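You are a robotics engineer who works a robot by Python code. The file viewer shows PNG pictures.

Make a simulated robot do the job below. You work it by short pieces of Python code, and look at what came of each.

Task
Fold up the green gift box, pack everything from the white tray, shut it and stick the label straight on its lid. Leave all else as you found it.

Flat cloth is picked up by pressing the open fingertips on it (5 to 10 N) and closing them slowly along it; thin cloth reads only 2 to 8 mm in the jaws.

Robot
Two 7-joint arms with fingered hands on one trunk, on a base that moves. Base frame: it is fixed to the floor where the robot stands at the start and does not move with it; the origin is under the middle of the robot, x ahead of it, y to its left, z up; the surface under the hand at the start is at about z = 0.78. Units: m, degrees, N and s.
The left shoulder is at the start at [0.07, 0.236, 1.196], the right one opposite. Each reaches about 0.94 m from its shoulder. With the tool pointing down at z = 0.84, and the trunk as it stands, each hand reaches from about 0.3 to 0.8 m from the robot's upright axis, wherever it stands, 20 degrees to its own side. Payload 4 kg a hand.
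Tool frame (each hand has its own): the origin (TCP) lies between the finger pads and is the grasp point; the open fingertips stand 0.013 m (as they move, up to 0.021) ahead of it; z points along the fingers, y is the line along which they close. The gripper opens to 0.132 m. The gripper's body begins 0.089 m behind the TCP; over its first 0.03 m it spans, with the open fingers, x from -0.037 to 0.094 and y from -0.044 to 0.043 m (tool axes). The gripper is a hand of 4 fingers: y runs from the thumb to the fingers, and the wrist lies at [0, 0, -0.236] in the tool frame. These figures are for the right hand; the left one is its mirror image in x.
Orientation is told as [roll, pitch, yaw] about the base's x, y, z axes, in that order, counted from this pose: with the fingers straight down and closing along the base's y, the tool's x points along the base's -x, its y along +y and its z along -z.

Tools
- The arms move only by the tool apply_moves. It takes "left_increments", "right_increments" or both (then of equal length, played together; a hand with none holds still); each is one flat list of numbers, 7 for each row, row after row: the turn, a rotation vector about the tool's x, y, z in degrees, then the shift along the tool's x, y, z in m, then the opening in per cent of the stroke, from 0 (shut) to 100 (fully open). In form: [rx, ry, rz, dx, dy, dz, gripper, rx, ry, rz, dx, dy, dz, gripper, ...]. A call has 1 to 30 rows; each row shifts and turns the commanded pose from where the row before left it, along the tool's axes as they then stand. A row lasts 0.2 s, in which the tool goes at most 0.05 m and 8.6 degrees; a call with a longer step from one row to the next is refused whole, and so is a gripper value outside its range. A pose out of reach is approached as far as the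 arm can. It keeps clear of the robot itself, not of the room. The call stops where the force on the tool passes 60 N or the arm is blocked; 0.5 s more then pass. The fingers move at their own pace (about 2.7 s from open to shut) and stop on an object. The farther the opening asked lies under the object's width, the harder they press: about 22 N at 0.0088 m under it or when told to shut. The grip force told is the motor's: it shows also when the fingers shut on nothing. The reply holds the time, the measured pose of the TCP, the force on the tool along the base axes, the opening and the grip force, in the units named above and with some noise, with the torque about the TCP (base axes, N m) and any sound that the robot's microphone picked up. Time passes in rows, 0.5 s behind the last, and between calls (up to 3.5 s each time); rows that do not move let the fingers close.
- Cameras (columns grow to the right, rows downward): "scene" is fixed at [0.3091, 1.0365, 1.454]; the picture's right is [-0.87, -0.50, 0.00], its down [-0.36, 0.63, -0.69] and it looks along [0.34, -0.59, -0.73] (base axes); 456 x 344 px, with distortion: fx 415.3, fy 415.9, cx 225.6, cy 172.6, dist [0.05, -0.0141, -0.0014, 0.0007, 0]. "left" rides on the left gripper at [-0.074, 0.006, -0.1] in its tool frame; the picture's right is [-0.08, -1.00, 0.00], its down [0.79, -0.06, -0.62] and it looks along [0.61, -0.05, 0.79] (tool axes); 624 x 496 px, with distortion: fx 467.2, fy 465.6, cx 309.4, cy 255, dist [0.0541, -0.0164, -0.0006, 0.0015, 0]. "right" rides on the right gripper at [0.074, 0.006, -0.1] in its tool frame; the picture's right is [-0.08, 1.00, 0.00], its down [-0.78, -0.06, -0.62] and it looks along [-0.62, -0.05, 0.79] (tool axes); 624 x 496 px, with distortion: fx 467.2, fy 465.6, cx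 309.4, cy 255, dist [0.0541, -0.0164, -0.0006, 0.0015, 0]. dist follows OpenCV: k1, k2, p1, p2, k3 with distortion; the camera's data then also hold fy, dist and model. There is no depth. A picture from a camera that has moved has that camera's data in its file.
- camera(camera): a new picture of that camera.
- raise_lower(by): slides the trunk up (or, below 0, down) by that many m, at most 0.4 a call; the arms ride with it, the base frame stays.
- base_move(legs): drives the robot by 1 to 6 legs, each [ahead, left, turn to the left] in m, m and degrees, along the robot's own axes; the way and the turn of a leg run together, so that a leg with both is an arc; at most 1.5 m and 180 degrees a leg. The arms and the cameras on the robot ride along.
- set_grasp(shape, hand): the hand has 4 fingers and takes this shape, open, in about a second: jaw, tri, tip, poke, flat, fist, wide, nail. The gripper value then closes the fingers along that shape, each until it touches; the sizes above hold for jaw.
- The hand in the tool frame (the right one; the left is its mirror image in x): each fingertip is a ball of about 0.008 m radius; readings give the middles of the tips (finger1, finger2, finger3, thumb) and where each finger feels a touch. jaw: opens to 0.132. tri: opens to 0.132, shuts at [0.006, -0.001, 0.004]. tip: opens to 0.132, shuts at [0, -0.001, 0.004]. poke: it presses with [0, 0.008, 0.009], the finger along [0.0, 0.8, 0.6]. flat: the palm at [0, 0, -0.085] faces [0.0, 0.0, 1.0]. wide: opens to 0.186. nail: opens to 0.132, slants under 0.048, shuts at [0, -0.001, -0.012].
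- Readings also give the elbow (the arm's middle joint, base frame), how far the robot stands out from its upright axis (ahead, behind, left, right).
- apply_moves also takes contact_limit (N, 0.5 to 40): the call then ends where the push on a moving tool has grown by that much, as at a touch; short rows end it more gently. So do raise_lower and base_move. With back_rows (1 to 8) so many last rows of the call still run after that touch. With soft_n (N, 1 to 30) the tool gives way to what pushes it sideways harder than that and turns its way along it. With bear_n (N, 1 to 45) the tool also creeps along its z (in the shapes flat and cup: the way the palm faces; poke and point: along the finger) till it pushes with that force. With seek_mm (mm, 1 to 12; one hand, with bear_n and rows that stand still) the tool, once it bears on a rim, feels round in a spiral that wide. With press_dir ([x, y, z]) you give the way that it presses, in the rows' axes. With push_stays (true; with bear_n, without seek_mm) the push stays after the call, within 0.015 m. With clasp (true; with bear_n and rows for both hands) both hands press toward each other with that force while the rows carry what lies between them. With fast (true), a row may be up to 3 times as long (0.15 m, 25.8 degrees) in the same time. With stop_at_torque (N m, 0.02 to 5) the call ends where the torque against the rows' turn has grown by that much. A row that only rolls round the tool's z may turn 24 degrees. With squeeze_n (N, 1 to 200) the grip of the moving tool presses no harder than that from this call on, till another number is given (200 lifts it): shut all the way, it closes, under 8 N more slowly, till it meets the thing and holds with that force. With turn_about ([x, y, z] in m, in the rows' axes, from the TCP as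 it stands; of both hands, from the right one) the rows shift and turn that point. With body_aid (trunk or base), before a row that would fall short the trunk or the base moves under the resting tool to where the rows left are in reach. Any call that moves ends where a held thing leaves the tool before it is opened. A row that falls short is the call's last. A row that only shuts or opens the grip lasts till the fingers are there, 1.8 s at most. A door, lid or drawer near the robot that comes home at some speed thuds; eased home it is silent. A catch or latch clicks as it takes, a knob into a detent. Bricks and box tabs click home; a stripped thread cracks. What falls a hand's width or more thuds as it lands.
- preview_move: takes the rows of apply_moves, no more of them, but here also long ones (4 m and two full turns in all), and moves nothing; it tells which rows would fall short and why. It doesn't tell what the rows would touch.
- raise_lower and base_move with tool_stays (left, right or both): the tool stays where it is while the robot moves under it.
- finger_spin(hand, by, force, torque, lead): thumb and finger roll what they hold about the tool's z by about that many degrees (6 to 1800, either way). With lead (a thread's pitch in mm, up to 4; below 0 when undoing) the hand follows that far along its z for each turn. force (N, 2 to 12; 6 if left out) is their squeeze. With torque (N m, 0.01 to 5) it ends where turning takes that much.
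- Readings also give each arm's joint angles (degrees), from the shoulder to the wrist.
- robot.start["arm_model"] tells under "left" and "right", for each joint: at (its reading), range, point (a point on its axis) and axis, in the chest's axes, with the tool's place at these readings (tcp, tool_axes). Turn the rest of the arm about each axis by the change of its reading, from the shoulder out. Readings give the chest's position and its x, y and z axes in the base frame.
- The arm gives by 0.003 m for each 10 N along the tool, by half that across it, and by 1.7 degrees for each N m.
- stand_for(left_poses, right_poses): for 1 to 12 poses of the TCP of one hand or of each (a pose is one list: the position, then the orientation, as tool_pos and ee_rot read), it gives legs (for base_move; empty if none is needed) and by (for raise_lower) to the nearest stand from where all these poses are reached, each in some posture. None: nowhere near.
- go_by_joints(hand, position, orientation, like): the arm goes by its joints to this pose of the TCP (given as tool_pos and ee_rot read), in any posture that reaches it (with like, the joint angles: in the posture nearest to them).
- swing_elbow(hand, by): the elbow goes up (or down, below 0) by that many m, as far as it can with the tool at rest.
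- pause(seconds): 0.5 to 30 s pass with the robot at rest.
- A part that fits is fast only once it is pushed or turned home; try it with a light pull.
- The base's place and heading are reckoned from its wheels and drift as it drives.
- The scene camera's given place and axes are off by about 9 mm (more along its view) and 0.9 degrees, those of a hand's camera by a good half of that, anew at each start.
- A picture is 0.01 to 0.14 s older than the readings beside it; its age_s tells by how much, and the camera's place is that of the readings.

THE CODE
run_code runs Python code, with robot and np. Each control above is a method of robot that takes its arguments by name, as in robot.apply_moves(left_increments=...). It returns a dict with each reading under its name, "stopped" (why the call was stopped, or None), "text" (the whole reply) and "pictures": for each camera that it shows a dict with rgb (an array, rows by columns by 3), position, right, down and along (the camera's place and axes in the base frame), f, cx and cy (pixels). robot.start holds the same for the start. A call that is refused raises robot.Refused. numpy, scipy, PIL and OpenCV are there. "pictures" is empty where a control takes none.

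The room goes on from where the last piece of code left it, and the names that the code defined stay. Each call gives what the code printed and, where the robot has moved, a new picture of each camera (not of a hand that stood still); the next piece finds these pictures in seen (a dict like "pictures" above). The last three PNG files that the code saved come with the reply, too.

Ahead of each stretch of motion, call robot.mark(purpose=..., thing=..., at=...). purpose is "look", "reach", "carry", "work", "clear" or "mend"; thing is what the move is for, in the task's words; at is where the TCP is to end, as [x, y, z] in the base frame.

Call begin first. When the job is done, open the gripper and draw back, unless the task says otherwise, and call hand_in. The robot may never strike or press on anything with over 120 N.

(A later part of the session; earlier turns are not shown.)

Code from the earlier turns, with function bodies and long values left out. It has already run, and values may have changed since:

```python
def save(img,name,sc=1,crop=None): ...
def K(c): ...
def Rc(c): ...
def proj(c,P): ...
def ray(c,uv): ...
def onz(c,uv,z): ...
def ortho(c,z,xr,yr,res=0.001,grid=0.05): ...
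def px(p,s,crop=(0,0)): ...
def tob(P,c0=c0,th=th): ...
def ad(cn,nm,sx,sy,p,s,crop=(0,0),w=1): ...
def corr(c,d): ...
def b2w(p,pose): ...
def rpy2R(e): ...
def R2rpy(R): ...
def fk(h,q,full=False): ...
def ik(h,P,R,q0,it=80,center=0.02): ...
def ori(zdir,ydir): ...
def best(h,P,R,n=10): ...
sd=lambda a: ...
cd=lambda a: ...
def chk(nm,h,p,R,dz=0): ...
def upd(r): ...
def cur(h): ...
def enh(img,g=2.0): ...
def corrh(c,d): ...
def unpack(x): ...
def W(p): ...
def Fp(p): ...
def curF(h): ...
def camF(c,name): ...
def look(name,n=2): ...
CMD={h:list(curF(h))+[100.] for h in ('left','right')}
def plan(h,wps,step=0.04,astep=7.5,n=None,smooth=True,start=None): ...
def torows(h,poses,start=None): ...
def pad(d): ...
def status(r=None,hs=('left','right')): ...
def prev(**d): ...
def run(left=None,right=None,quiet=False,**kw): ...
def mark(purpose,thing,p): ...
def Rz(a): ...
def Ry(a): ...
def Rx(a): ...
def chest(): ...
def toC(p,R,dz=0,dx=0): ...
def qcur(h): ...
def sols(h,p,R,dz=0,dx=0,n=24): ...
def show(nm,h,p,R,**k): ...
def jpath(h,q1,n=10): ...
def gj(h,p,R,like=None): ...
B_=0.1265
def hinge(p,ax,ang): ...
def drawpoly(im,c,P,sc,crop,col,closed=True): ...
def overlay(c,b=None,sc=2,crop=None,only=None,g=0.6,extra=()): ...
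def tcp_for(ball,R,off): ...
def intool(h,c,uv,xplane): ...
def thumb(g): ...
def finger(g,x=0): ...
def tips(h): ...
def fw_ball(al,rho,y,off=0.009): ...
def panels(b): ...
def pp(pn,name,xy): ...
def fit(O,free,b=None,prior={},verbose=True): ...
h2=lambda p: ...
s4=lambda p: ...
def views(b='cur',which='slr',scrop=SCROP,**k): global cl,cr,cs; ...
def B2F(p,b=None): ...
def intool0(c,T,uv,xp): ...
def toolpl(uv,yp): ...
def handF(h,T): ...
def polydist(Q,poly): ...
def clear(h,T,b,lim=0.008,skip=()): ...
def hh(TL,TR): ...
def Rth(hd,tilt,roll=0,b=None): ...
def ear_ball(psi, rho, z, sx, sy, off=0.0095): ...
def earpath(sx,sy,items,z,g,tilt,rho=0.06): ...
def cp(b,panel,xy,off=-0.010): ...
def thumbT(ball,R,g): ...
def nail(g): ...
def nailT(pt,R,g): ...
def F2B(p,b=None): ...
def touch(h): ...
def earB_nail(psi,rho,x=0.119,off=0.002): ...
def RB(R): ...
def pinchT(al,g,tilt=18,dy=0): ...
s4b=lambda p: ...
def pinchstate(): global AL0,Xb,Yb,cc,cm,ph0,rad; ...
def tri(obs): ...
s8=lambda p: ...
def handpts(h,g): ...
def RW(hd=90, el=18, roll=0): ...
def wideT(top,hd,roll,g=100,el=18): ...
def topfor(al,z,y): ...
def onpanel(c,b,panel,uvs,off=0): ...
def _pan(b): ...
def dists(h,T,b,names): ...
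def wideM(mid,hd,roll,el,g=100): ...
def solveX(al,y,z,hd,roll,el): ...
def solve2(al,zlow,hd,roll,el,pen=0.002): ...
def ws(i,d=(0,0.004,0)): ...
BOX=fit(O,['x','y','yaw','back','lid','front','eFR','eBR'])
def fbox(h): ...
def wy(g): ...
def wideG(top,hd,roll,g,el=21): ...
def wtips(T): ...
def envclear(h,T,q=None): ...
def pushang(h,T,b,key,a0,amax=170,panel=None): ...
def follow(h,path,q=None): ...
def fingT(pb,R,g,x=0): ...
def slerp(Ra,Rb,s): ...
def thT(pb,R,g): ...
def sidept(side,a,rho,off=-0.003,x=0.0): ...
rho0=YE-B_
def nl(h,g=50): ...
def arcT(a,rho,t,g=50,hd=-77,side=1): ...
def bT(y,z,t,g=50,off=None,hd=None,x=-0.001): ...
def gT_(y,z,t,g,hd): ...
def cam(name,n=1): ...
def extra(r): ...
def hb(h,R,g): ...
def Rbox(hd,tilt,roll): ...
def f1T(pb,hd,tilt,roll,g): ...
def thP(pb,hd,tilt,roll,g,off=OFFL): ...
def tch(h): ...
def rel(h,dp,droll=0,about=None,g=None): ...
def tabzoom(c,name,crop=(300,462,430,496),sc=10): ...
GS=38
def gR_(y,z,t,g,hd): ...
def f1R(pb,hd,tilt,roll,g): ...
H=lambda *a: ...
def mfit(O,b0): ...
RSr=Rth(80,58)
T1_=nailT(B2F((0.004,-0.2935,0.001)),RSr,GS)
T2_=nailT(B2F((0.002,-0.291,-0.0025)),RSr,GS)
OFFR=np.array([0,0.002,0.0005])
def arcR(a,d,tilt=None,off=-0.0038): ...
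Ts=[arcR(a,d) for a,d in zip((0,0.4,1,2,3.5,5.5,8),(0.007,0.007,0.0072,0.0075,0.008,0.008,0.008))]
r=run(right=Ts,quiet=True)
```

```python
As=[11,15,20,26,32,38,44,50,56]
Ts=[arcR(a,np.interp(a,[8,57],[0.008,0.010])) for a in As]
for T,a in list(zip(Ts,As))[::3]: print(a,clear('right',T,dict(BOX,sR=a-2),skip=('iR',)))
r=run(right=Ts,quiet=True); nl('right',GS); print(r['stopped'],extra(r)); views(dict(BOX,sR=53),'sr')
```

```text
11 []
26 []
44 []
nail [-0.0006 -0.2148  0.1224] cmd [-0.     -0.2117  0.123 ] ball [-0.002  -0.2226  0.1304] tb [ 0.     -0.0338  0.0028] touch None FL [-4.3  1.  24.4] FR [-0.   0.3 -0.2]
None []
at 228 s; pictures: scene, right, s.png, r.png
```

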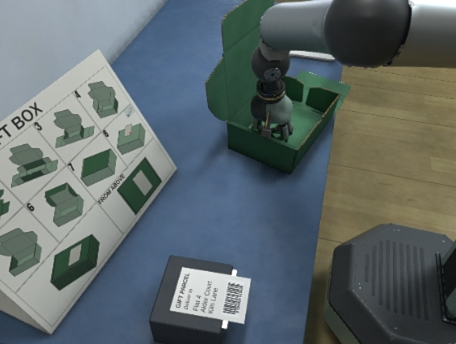

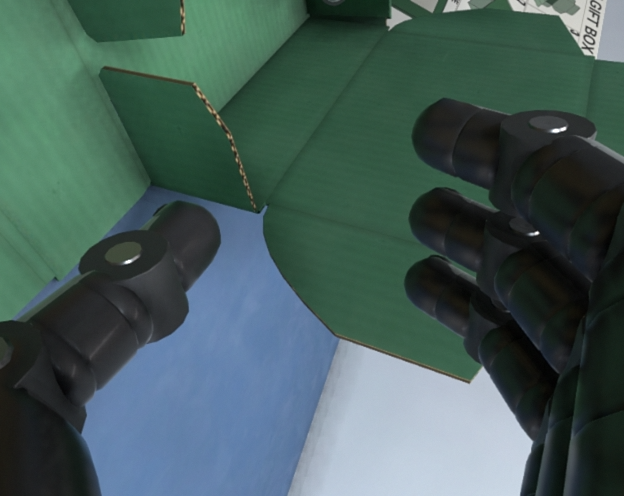

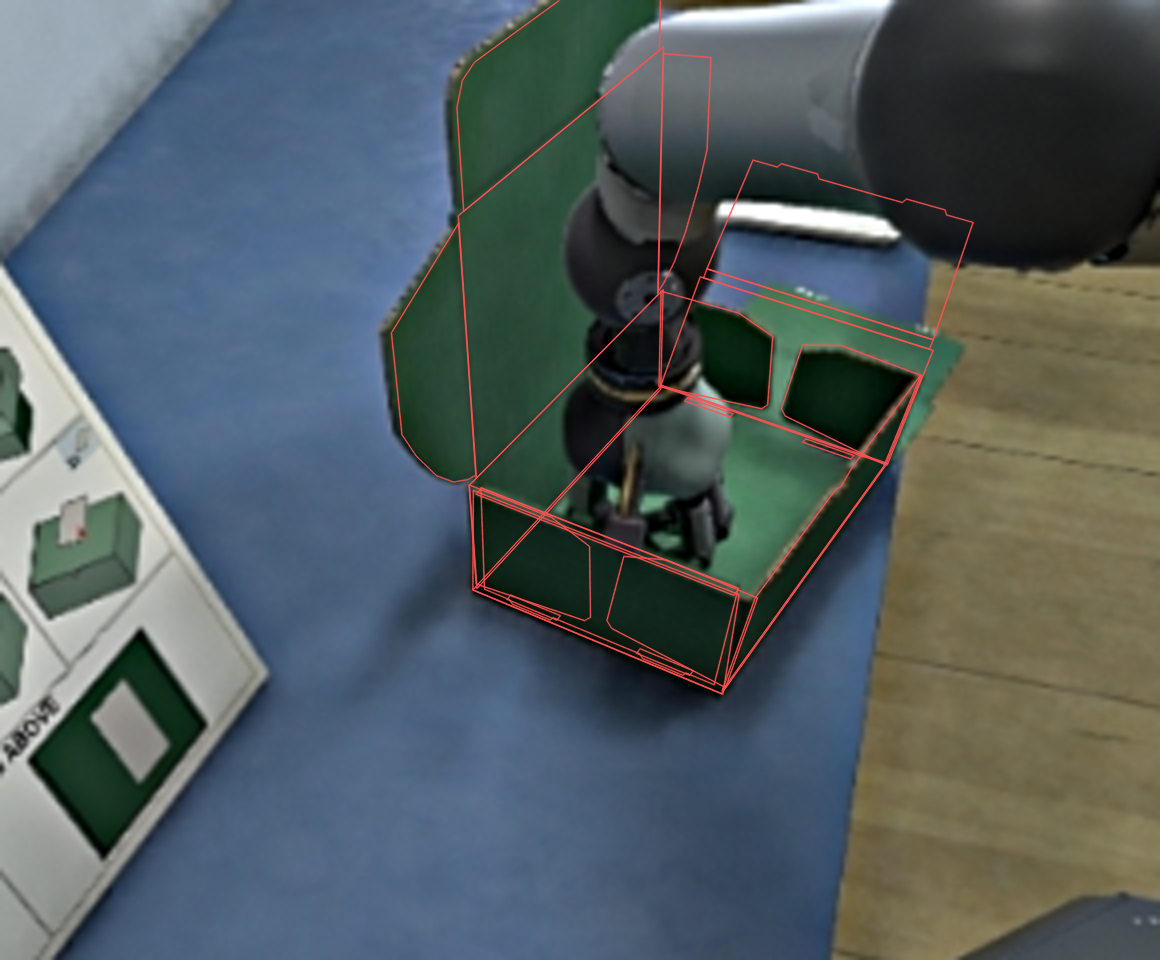

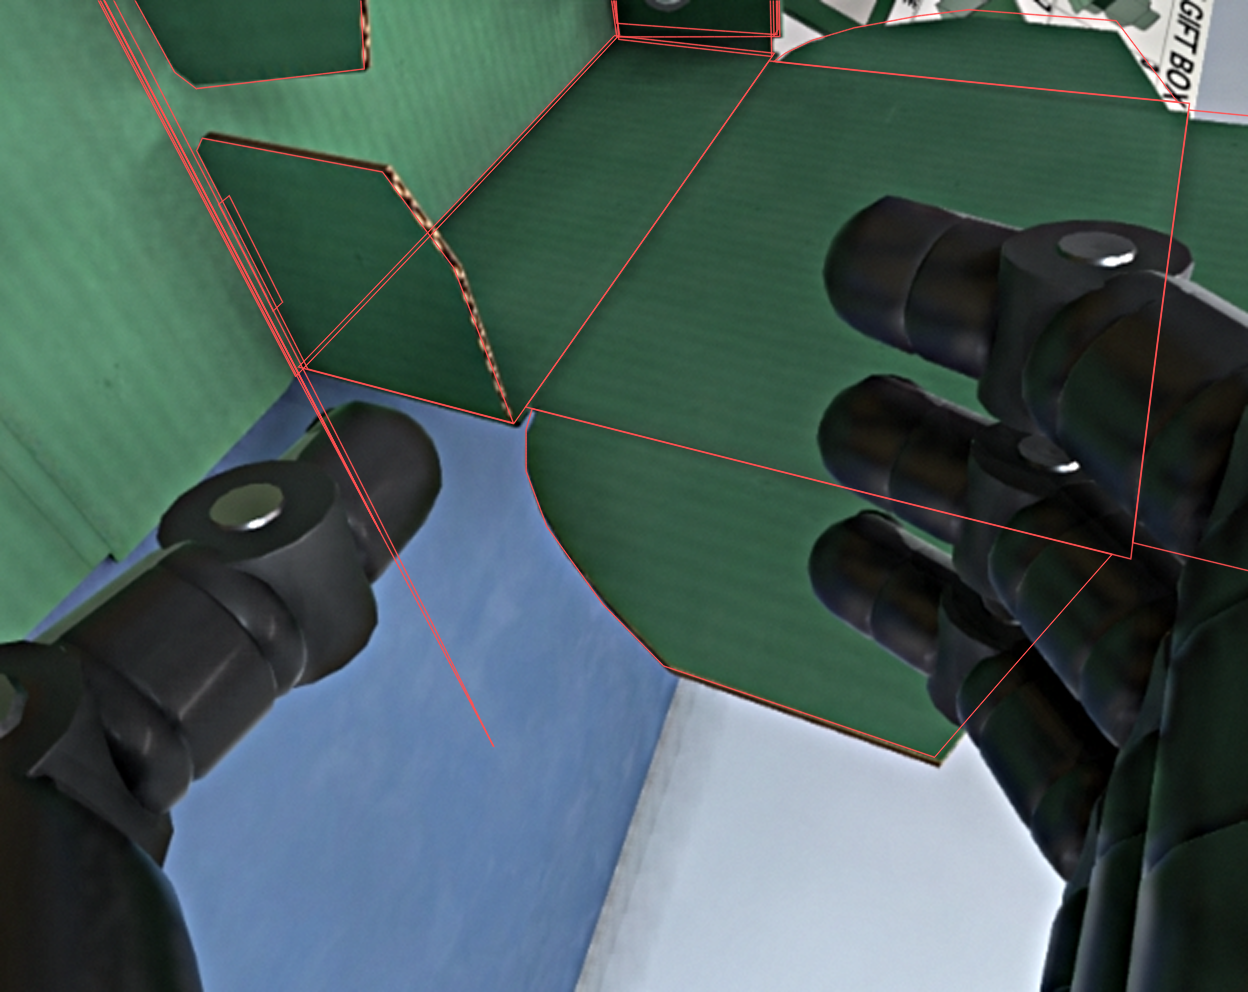

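```python
def tabledist(h,T):
    X,r,N=handF(h,T); dx=np.maximum(-0.139-X[:,0],0); dz=np.maximum(X[:,2]+0.0025,0)
    d=np.hypot(dx,dz)-r; i=d.argmin(); return '%s %.0f'%(N[i],d[i]*1000)
def ballT(pb,hd,tilt,g=GS): return thumbT(B2F(pb),Rth(hd,tilt),g)
print(B2F((-0.0767,-0.2858,0)),B2F((-0.0835,-0.204,0)),B2F((-0.064,-0.273,0)))
app=[ballT((-0.045,-0.290,0.07),80,60),ballT((-0.068,-0.310,0.015),80,58),ballT((-0.070,-0.308,-0.016),80,58),ballT((-0.066,-0.288,-0.019),80,58),ballT((-0.065,-0.274,-0.018),80,58)]
P1=plan('right',app,step=0.03)
for T in P1: print(F2B(T[0]+T[1]@thumb(GS)).round(3),tabledist('right',T),clear('right',T,BOX,lim=0.012))
qs=follow('right',P1); print(qs if not isinstance(qs,np.ndarray) else qs.round())
```

```text
[-0.16977257 -0.22751634  0.        ] [-0.15320037 -0.14712454  0.        ] [-0.15397531 -0.21882286  0.        ]
[-0.014 -0.244  0.117] thtip 112 []
[-0.027 -0.266  0.1  ] thtip 95 []
[-0.039 -0.283  0.081] thtip 75 []
[-0.051 -0.296  0.059] thtip 55 []
[-0.063 -0.307  0.034] thtip 36 []
[-0.069 -0.31   0.006] thtip 23 []
[-0.069 -0.305 -0.017] thtip 21 []
[-0.065 -0.274 -0.018] thtip 8 ['iR:thdist 3o']
[(array([ 71.18280386,  94.28509236, -97.43515425, 133.15346692,
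       -13.48004322,  16.31811581,  61.86869551]), np.float64(2.7194799110210365e-16), np.float64(3.2409165183600676e-14)), (array([ 68.19272532,  97.04841047, -97.56859488, 133.29468903,
       -13.59914236,  17.54758018,  58.5708607 ]), np.float64(1.2412670766236366e-16), np.float64(1.5224202730377034e-14)), (array([ 64.99150197,  98.72040049, -98.04496607, 133.08445508,
       -13.13028908,  17.97385021,  55.26281283]), np.float64(3.1031676915590914e-16), np.float64(5.382401834884547e-14)), (array([ 61.46165518,  99.37278123, -99.06269075, 132.52579341,
       -11.56971075,  17.87308702,  51.83396524]), np.float64(2.830524433501838e-16), np.float64(1.2793821550942184e-14)), (array([  57.44858139,   98.98181368, -100.72039201,  131.2267724 ,
         -8.73209742,   17.72249978,   48.08019124]), np.float64(2.3714374201337736e-16), np.float64(1.9757448116538615e-14)), (array([  53.60898281,   96.30350691, -102.01046429,  128.6111197 ,
         -5.43270175,   17.06069384,   45.3415836 ]), np.float64(2.7894008272968645e-16), np.float64(4.5006289692984854e-14)), (array([  50.23979042,   92.76988818, -102.29269544,  126.05648425,
         -2.33068218,   16.12361286,   43.93390692]), np.float64(1.0007415106216802e-16), np.float64(2.990702760438711e-14)), (array([ 49.13107067,  88.69073867, -99.90402517, 126.9539576 ,
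        -2.49149007,  11.2892481 ,  45.5884005 ]), np.float64(2.0206364052201326e-16), np.float64(1.0434016554718526e-14))]
at 228 s; pictures: none, as the robot has not moved
```

```python
app=[ballT((-0.045,-0.290,0.07),80,60),ballT((-0.068,-0.310,0.015),80,58),ballT((-0.070,-0.308,-0.016),80,58),ballT((-0.067,-0.290,-0.020),80,58),ballT((-0.066,-0.274,-0.019),80,58)]
P1=plan('right',app[:3],step=0.032)+[app[3],app[4]]
for T in P1[-4:]: print(F2B(T[0]+T[1]@thumb(GS)).round(3),tabledist('right',T),clear('right',T,BOX,lim=0.012))
mark('mend','right side flap of the gift box',P1[-1][0])
r=run(right=P1,quiet=True); nl('right',GS); print(r['stopped'],extra(r)); views(BOX,'sr')
```

```text
[-0.068 -0.31   0.012] thtip 25 []
[-0.07  -0.308 -0.016] thtip 23 []
[-0.067 -0.29  -0.02 ] thtip 15 ['iR:thtip 10o']
[-0.066 -0.274 -0.019] thtip 9 ['iR:thdist 3o']
nail [-0.0648 -0.2701 -0.0281] cmd [-0.0648 -0.2673 -0.028 ] ball [-0.066  -0.2768 -0.0191] tb [ 0.     -0.0338  0.0028] touch None FL [-3.1  1.6 23.7] FR [0.7 0.2 0.1]
None []
at 230 s; pictures: scene, right, s.png, r.png
```

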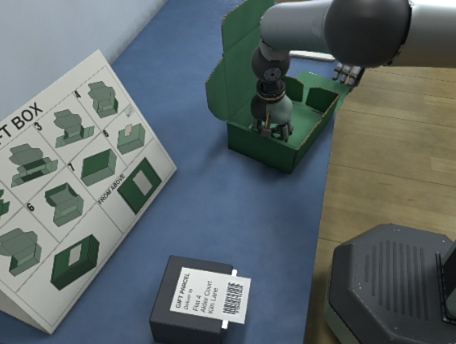

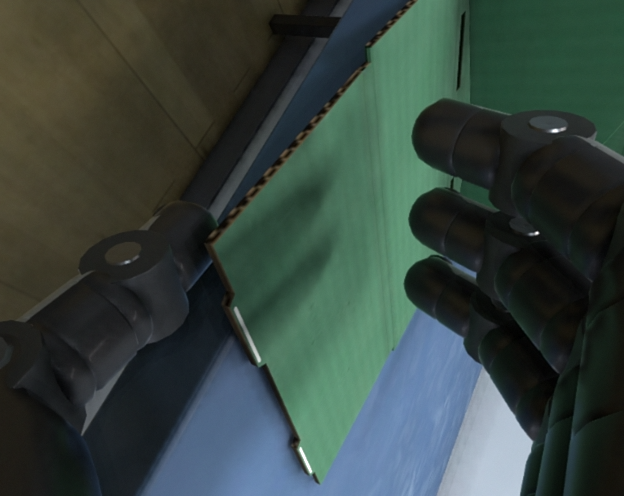

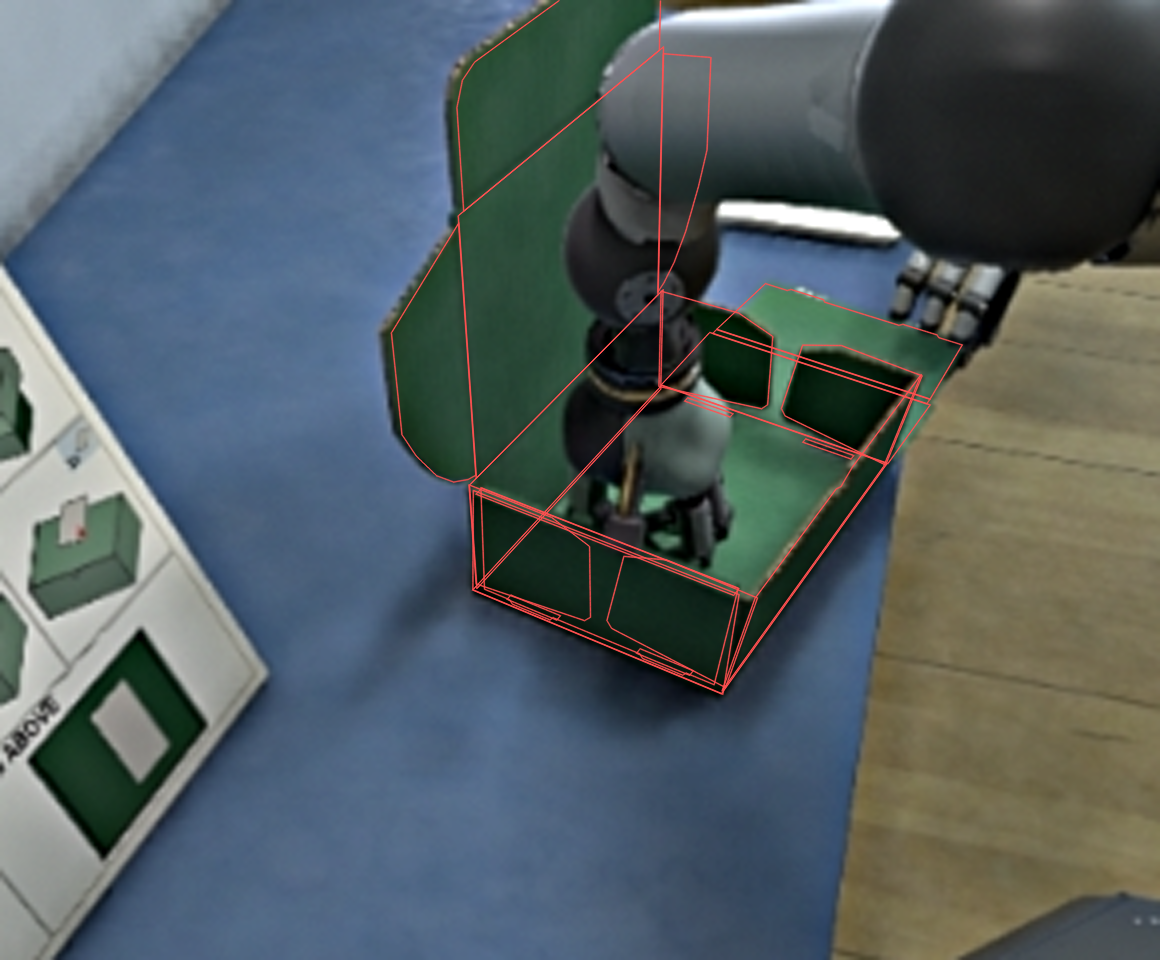

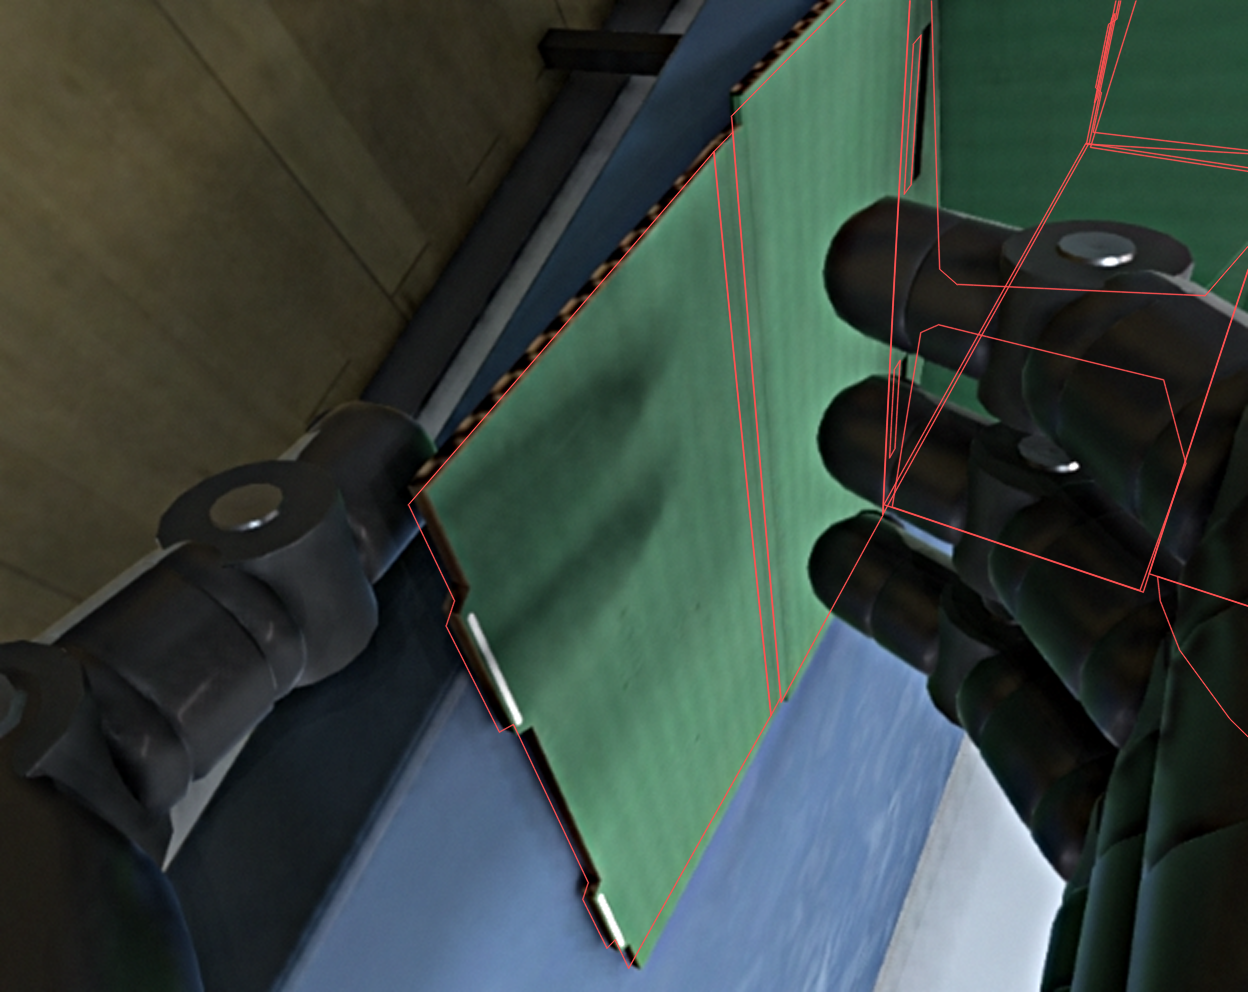

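```python
OFFB=np.array([0,0.0025,0.0])
def polT(th,rho,x,tilt,hd=80): return ballT(np.array((x,-(B_+rho*cd(th)),rho*sd(th)))+OFFB,hd,tilt)
ths=[-4,0,4,9,15,22,30,38,46,54]
xs=[-0.066,-0.066,-0.065,-0.061,-0.056,-0.050,-0.043,-0.035,-0.027,-0.019]
Ts=[polT(t,0.146,x,58+0.15*max(t,0)) for t,x in zip(ths,xs)]
for t,T in zip(ths,Ts): print(t,tabledist('right',T),clear('right',T,dict(BOX,sR=max(0,t+4.5)),lim=0.006))
mark('work','right side flap of the gift box',Ts[-1][0])
r=run(right=Ts,quiet=True); nl('right',GS); print(r['stopped'],extra(r)); views(dict(BOX,sR=58),'sr')
```

```text
-4 thtip 8 ['iR:thdist -5o']
0 thtip 8 ['iR:thdist -4o']
4 thtip 12 ['iR:thdist -3o']
9 thtip 20 ['iR:thdist -1o']
15 thtip 33 ['iR:thtip 0o']
22 thtip 50 ['iR:thtip 0o']
30 thtip 68 ['iR:thtip -0o']
38 thtip 85 ['iR:thtip -0o']
46 thtip 100 ['iR:thtip -0o']
54 thprox 112 ['iR:thtip -1o']
nail [-0.0186 -0.2042  0.1102] cmd [-0.0176 -0.202   0.1102] ball [-0.02   -0.2121  0.1181] tb [ 0.     -0.0338  0.0028] touch [-0.0195 -0.2041  0.1213] FL [-4.6 -0.2 23. ] FR [ 0.2 -0.6 -0.5]
None []
at 232 s; pictures: scene, right, s.png, r.png
```

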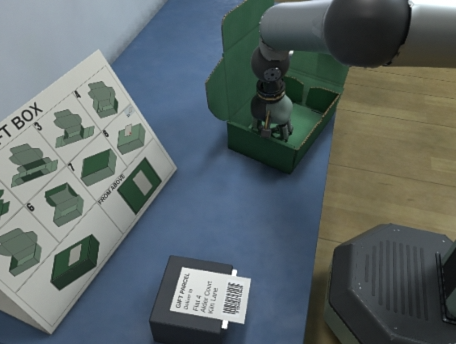

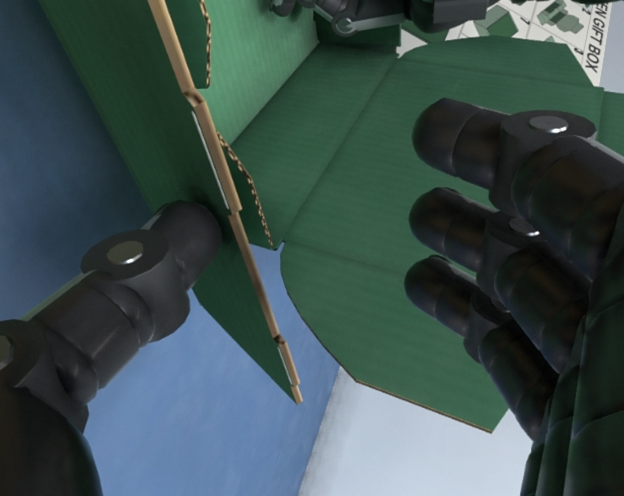

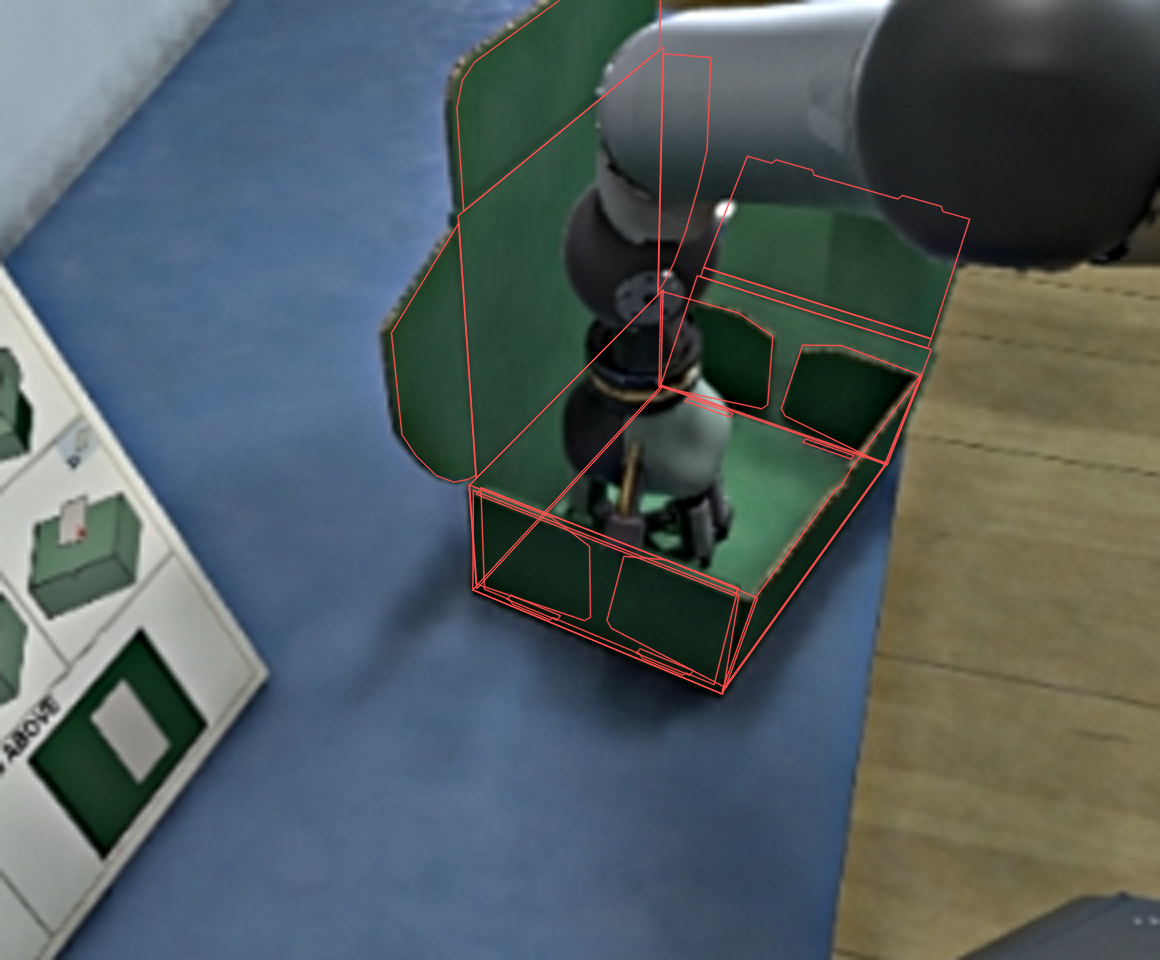

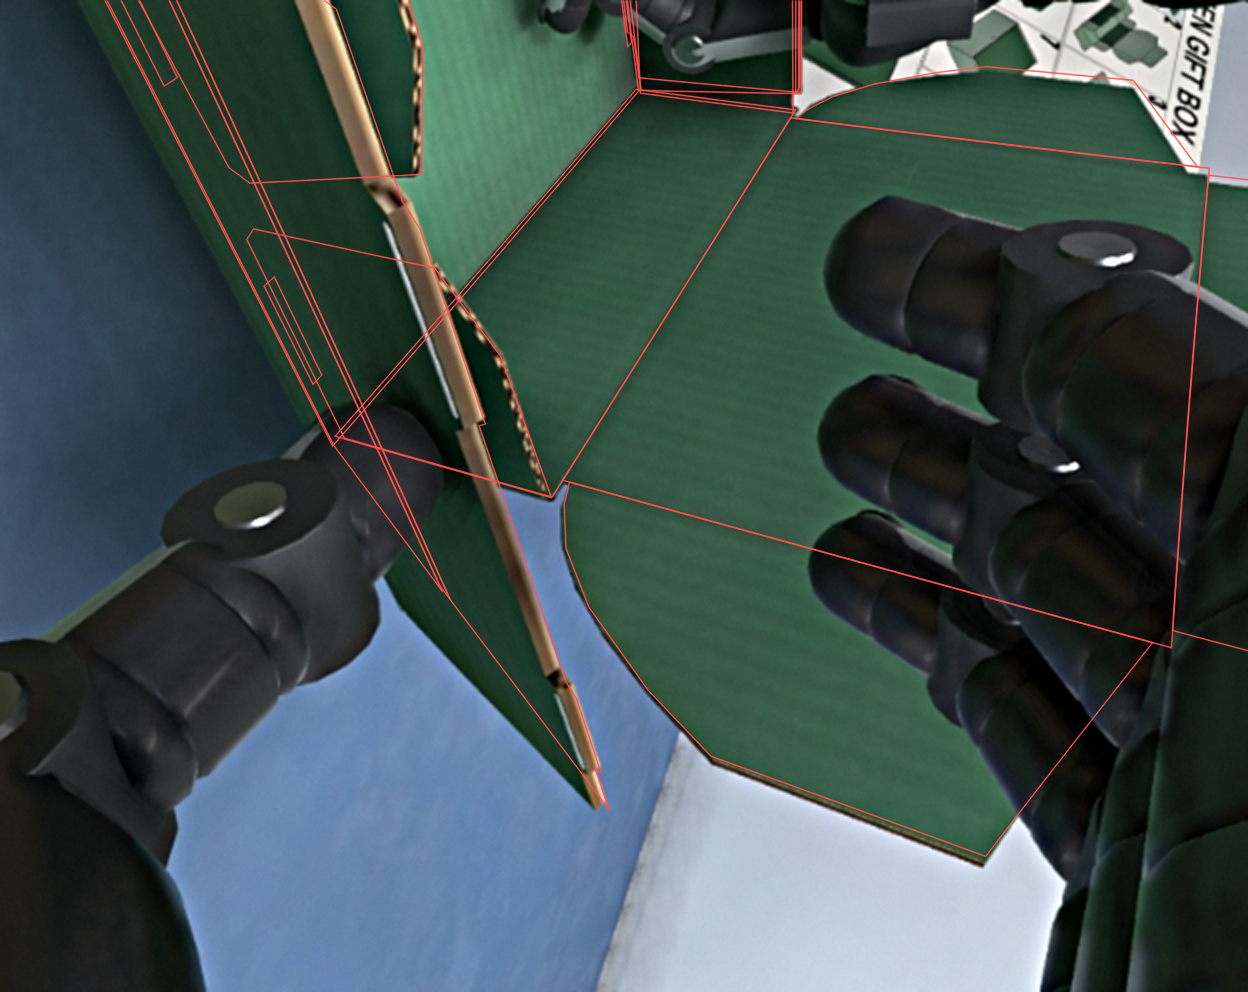

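```python
def gRo(y,z,t,hd,g=GS,x=0): return ballT(np.array((x,-y,z))+OFFB,hd,t,g)
TsA=[polT(t,rho,x,tl) for t,rho,x,tl in ((62,0.146,-0.012,67.5),(70,0.146,-0.006,69.5),(78,0.1465,-0.002,71),(86,0.147,0,72))]
RO=[(0.1145,0.148,72,80),(0.113,0.135,72,81),(0.114,0.122,72,82),(0.118,0.110,72,83),(0.124,0.099,72,84),(0.131,0.090,70,85),(0.138,0.083,64,86),(0.142,0.076,56,87),(0.142,0.072,48,88),(0.142,0.070,40,89),(0.1415,0.069,32,90),(0.141,0.068,24,90),(0.140,0.064,16,90),(0.1395,0.060,10,90),(0.139,0.056,5,90),(0.139,0.045,0,90)]
TsB=[gRo(*p) for p in RO]
bb=dict(BOX,sR=88)
for p,T,(q,e,a) in zip([0]*4+RO,TsA+TsB,follow('right',TsA+TsB)):
    print(p,clear('right',T,bb,lim=0.006,skip=('iR','mR')),hh(CMD['left'],T),q.round().astype(int).tolist(),'%.4f'%e, F2B(T[0]+T[1]@finger(GS,0)).round(3))
```

```text
0 [] sidebox-f1tip 198 [67, 87, -93, 134, -9, 10, 65] 0.0000 [-0.007 -0.166  0.191]
0 [] sidebox-f1tip 183 [66, 85, -92, 134, -8, 9, 66] 0.0000 [-0.002 -0.15   0.201]
0 [] sidebox-f1tip 168 [65, 82, -90, 133, -7, 7, 66] 0.0000 [ 0.002 -0.132  0.207]
0 [] sidebox-f1tip 152 [64, 78, -89, 133, -6, 5, 67] 0.0000 [ 0.004 -0.113  0.211]
(0.1145, 0.148, 72, 80) [] sidebox-f1tip 132 [63, 75, -88, 132, -7, 1, 68] 0.0000 [ 0.004 -0.09   0.213]
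(0.113, 0.135, 72, 81) [] sidebox-f1tip 126 [62, 74, -87, 131, -6, 3, 66] 0.0000 [ 0.003 -0.089  0.2  ]
(0.114, 0.122, 72, 82) [] sidebox-f2tip 123 [60, 73, -87, 129, -6, 5, 64] 0.0000 [ 0.003 -0.09   0.187]
(0.118, 0.11, 72, 83) [] sidebox-f2tip 123 [58, 73, -87, 127, -6, 7, 62] 0.0000 [ 0.003 -0.094  0.175]
(0.124, 0.099, 72, 84) [] sidebox-f2tip 127 [56, 73, -87, 126, -6, 9, 60] 0.0000 [ 0.002 -0.1    0.164]
(0.131, 0.09, 70, 85) ['sR:thtip 5i'] sidebox-f2tip 130 [56, 73, -86, 125, -8, 10, 60] 0.0000 [ 0.002 -0.104  0.154]
(0.138, 0.083, 64, 86) ['sR:thtip 0o'] sidebox-f2tip 129 [59, 72, -85, 125, -17, 7, 62] 0.0000 [ 0.002 -0.105  0.144]
(0.142, 0.076, 56, 87) ['sR:thtip 1o'] sidebox-f2tip 123 [63, 70, -83, 126, -28, 3, 66] 0.0000 [ 0.002 -0.101  0.132]
(0.142, 0.072, 48, 88) ['sR:thtip 1o'] sidebox-f2tip 116 [68, 65, -82, 125, -39, -1, 71] 0.0000 [ 0.002 -0.093  0.122]
(0.142, 0.07, 40, 89) ['sR:thtip 1o'] sidebox-f2tip 110 [72, 59, -82, 124, -50, -3, 76] 0.0000 [ 0.001 -0.087  0.113]
(0.1415, 0.069, 32, 90) ['eBR:thtip 6o', 'sR:thtip 1o'] sidebox-f3mid 101 [77, 53, -83, 122, -59, -4, 81] 0.0000 [-0.    -0.081  0.104]
(0.141, 0.068, 24, 90) ['eBR:thtip 5o', 'sR:thtip 0o'] sidebox-f3mid 93 [82, 46, -86, 119, -67, -5, 87] 0.0000 [-0.    -0.076  0.095]
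(0.14, 0.064, 16, 90) ['eBR:thtip 4o', 'sR:thtip -1o'] sidebox-f3mid 86 [87, 38, -91, 115, -73, -4, 92] 0.0000 [-0.    -0.072  0.082]
(0.1395, 0.06, 10, 90) ['eBR:thtip 3o', 'sR:thtip -1o'] sidebox-f3prox 78 [91, 32, -96, 112, -75, -2, 95] 0.0000 [-0.    -0.07   0.071]
(0.139, 0.056, 5, 90) ['eFR:thtip 6o', 'eBR:thtip 3o', 'sR:thtip -1o'] sidebox-f3prox 72 [94, 27, -101, 108, -76, 0, 97] 0.0000 [-0.    -0.069  0.061]
(0.139, 0.045, 0, 90) ['eFR:thtip 5o', 'eBR:thtip 2o', 'sR:thtip -1o'] f3prox-f1prox 70 [96, 22, -106, 104, -76, 2, 99] 0.0000 [-0.    -0.068  0.044]
at 232 s; pictures: none, as the robot has not moved
```

```python
mark('work','right side wall of the gift box',TsB[5][0])
r=run(right=TsA+TsB[:5],quiet=True); nl('right',GS); print(r['stopped'],extra(r)); views(dict(BOX,sR=88,mR=25,iR=22),'slr')
```

```text
nail [ 0.0012 -0.1152  0.0956] cmd [ 0.0009 -0.1128  0.092 ] ball [ 0.0002 -0.1239  0.1026] tb [-0.0003 -0.0314  0.003 ] touch [-0.0054 -0.1152  0.0961] FL [-3.1  0.3 23.4] FR [ 0.4 -4.3  5.1]
None []
at 235 s; pictures: scene, right, s.png, l.png, r.png
```

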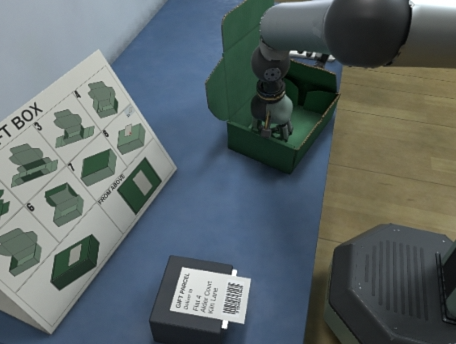

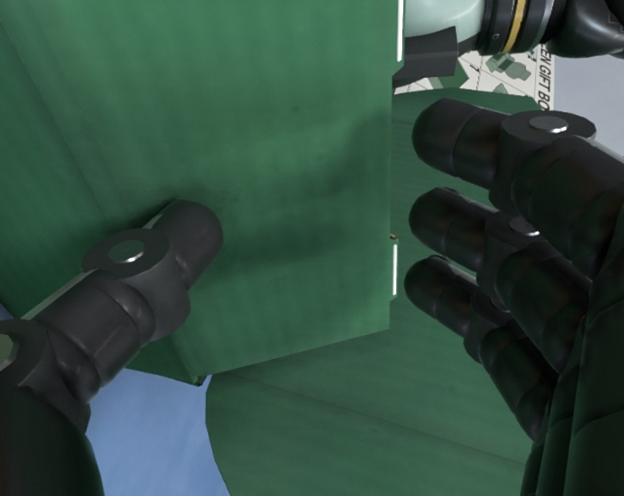

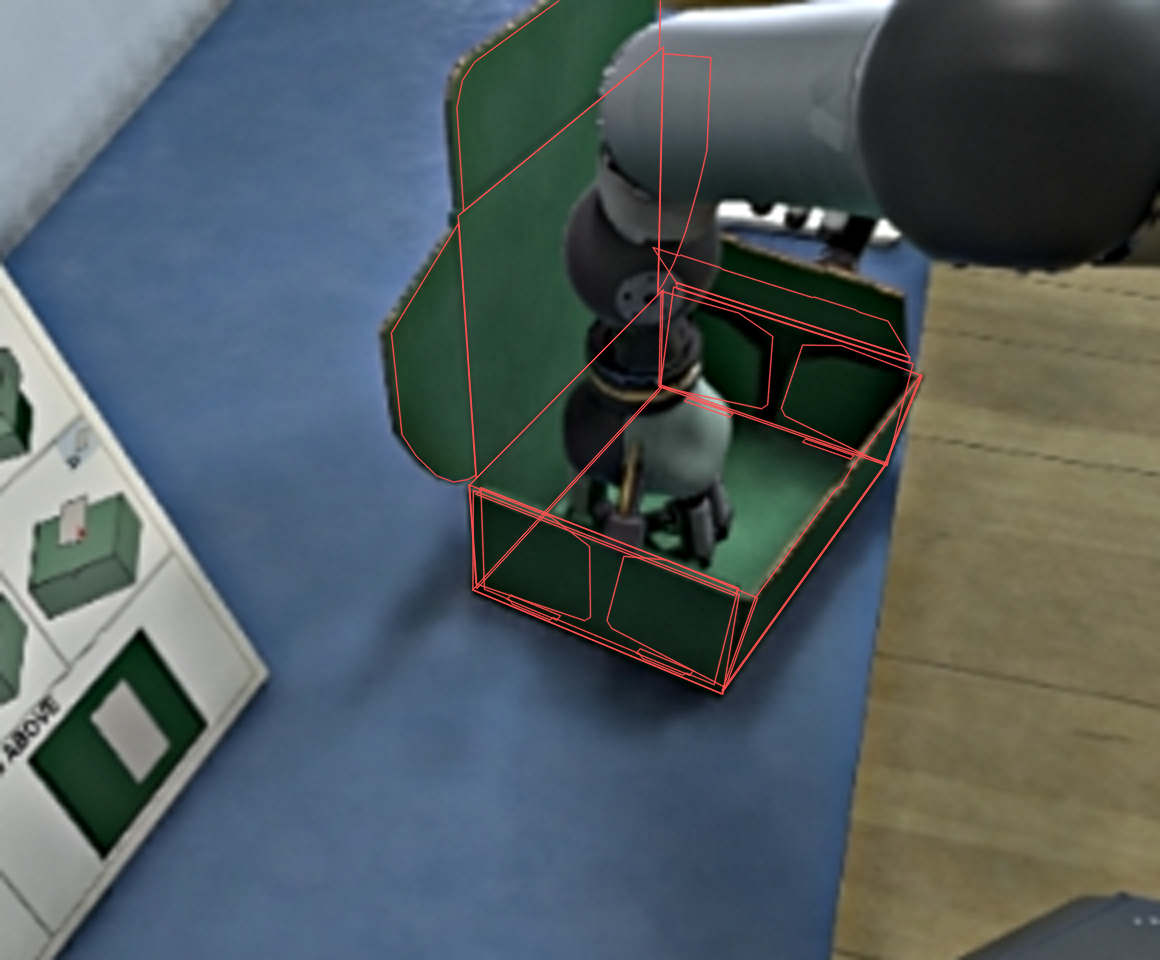

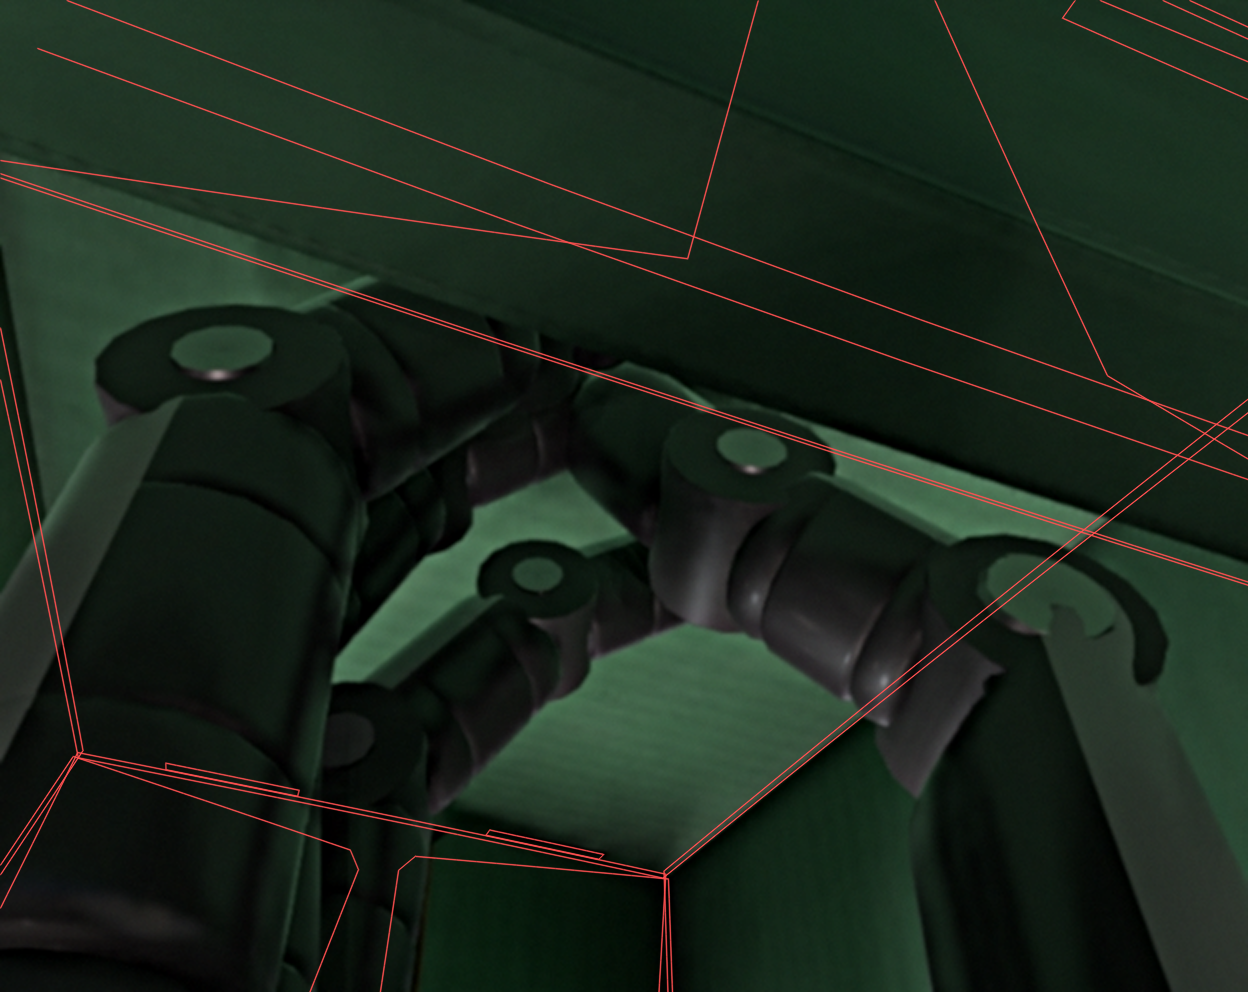

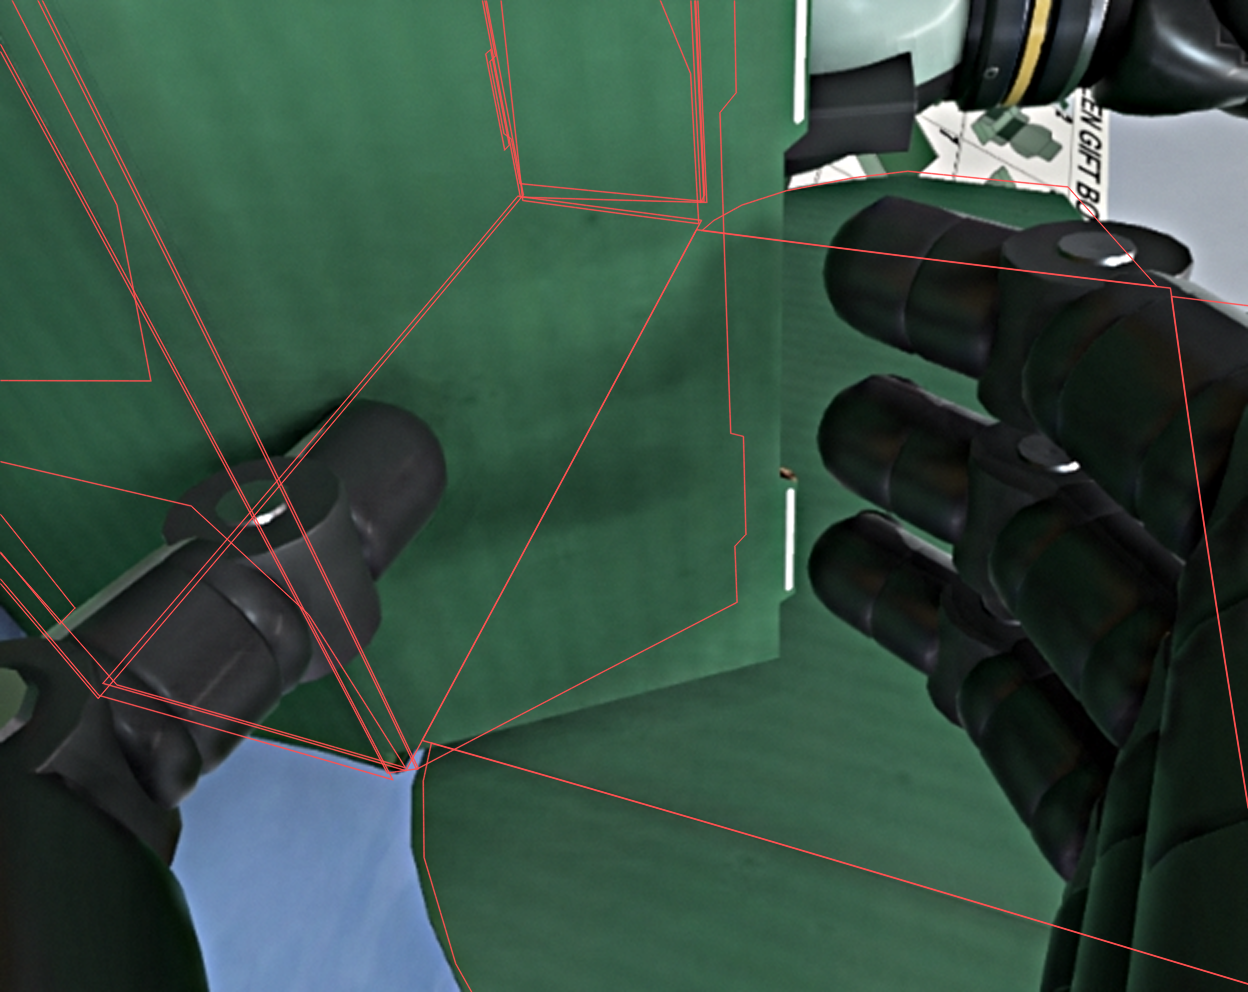

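```python
mark('work','right inner wall of the gift box',TsB[-1][0])
r=run(right=TsB[5:12],quiet=True); nl('right',GS); print(tch('right')); print(r['stopped'],extra(r)); views(dict(BOX,sR=88,mR=40,iR=45),'sr')
```

```text
nail [-0.001  -0.1402  0.0574] cmd [-0.     -0.1379  0.0568] ball [-0.0009 -0.1409  0.0687] tb [ 0.0003 -0.0353  0.004 ] touch None FL [-3.2  0.5 23.7] FR [0.1 0.  2.6]
[[-0.0221, -0.0747, 0.0887], None, None, None]
None []
at 237 s; pictures: scene, right, s.png, r.png
```

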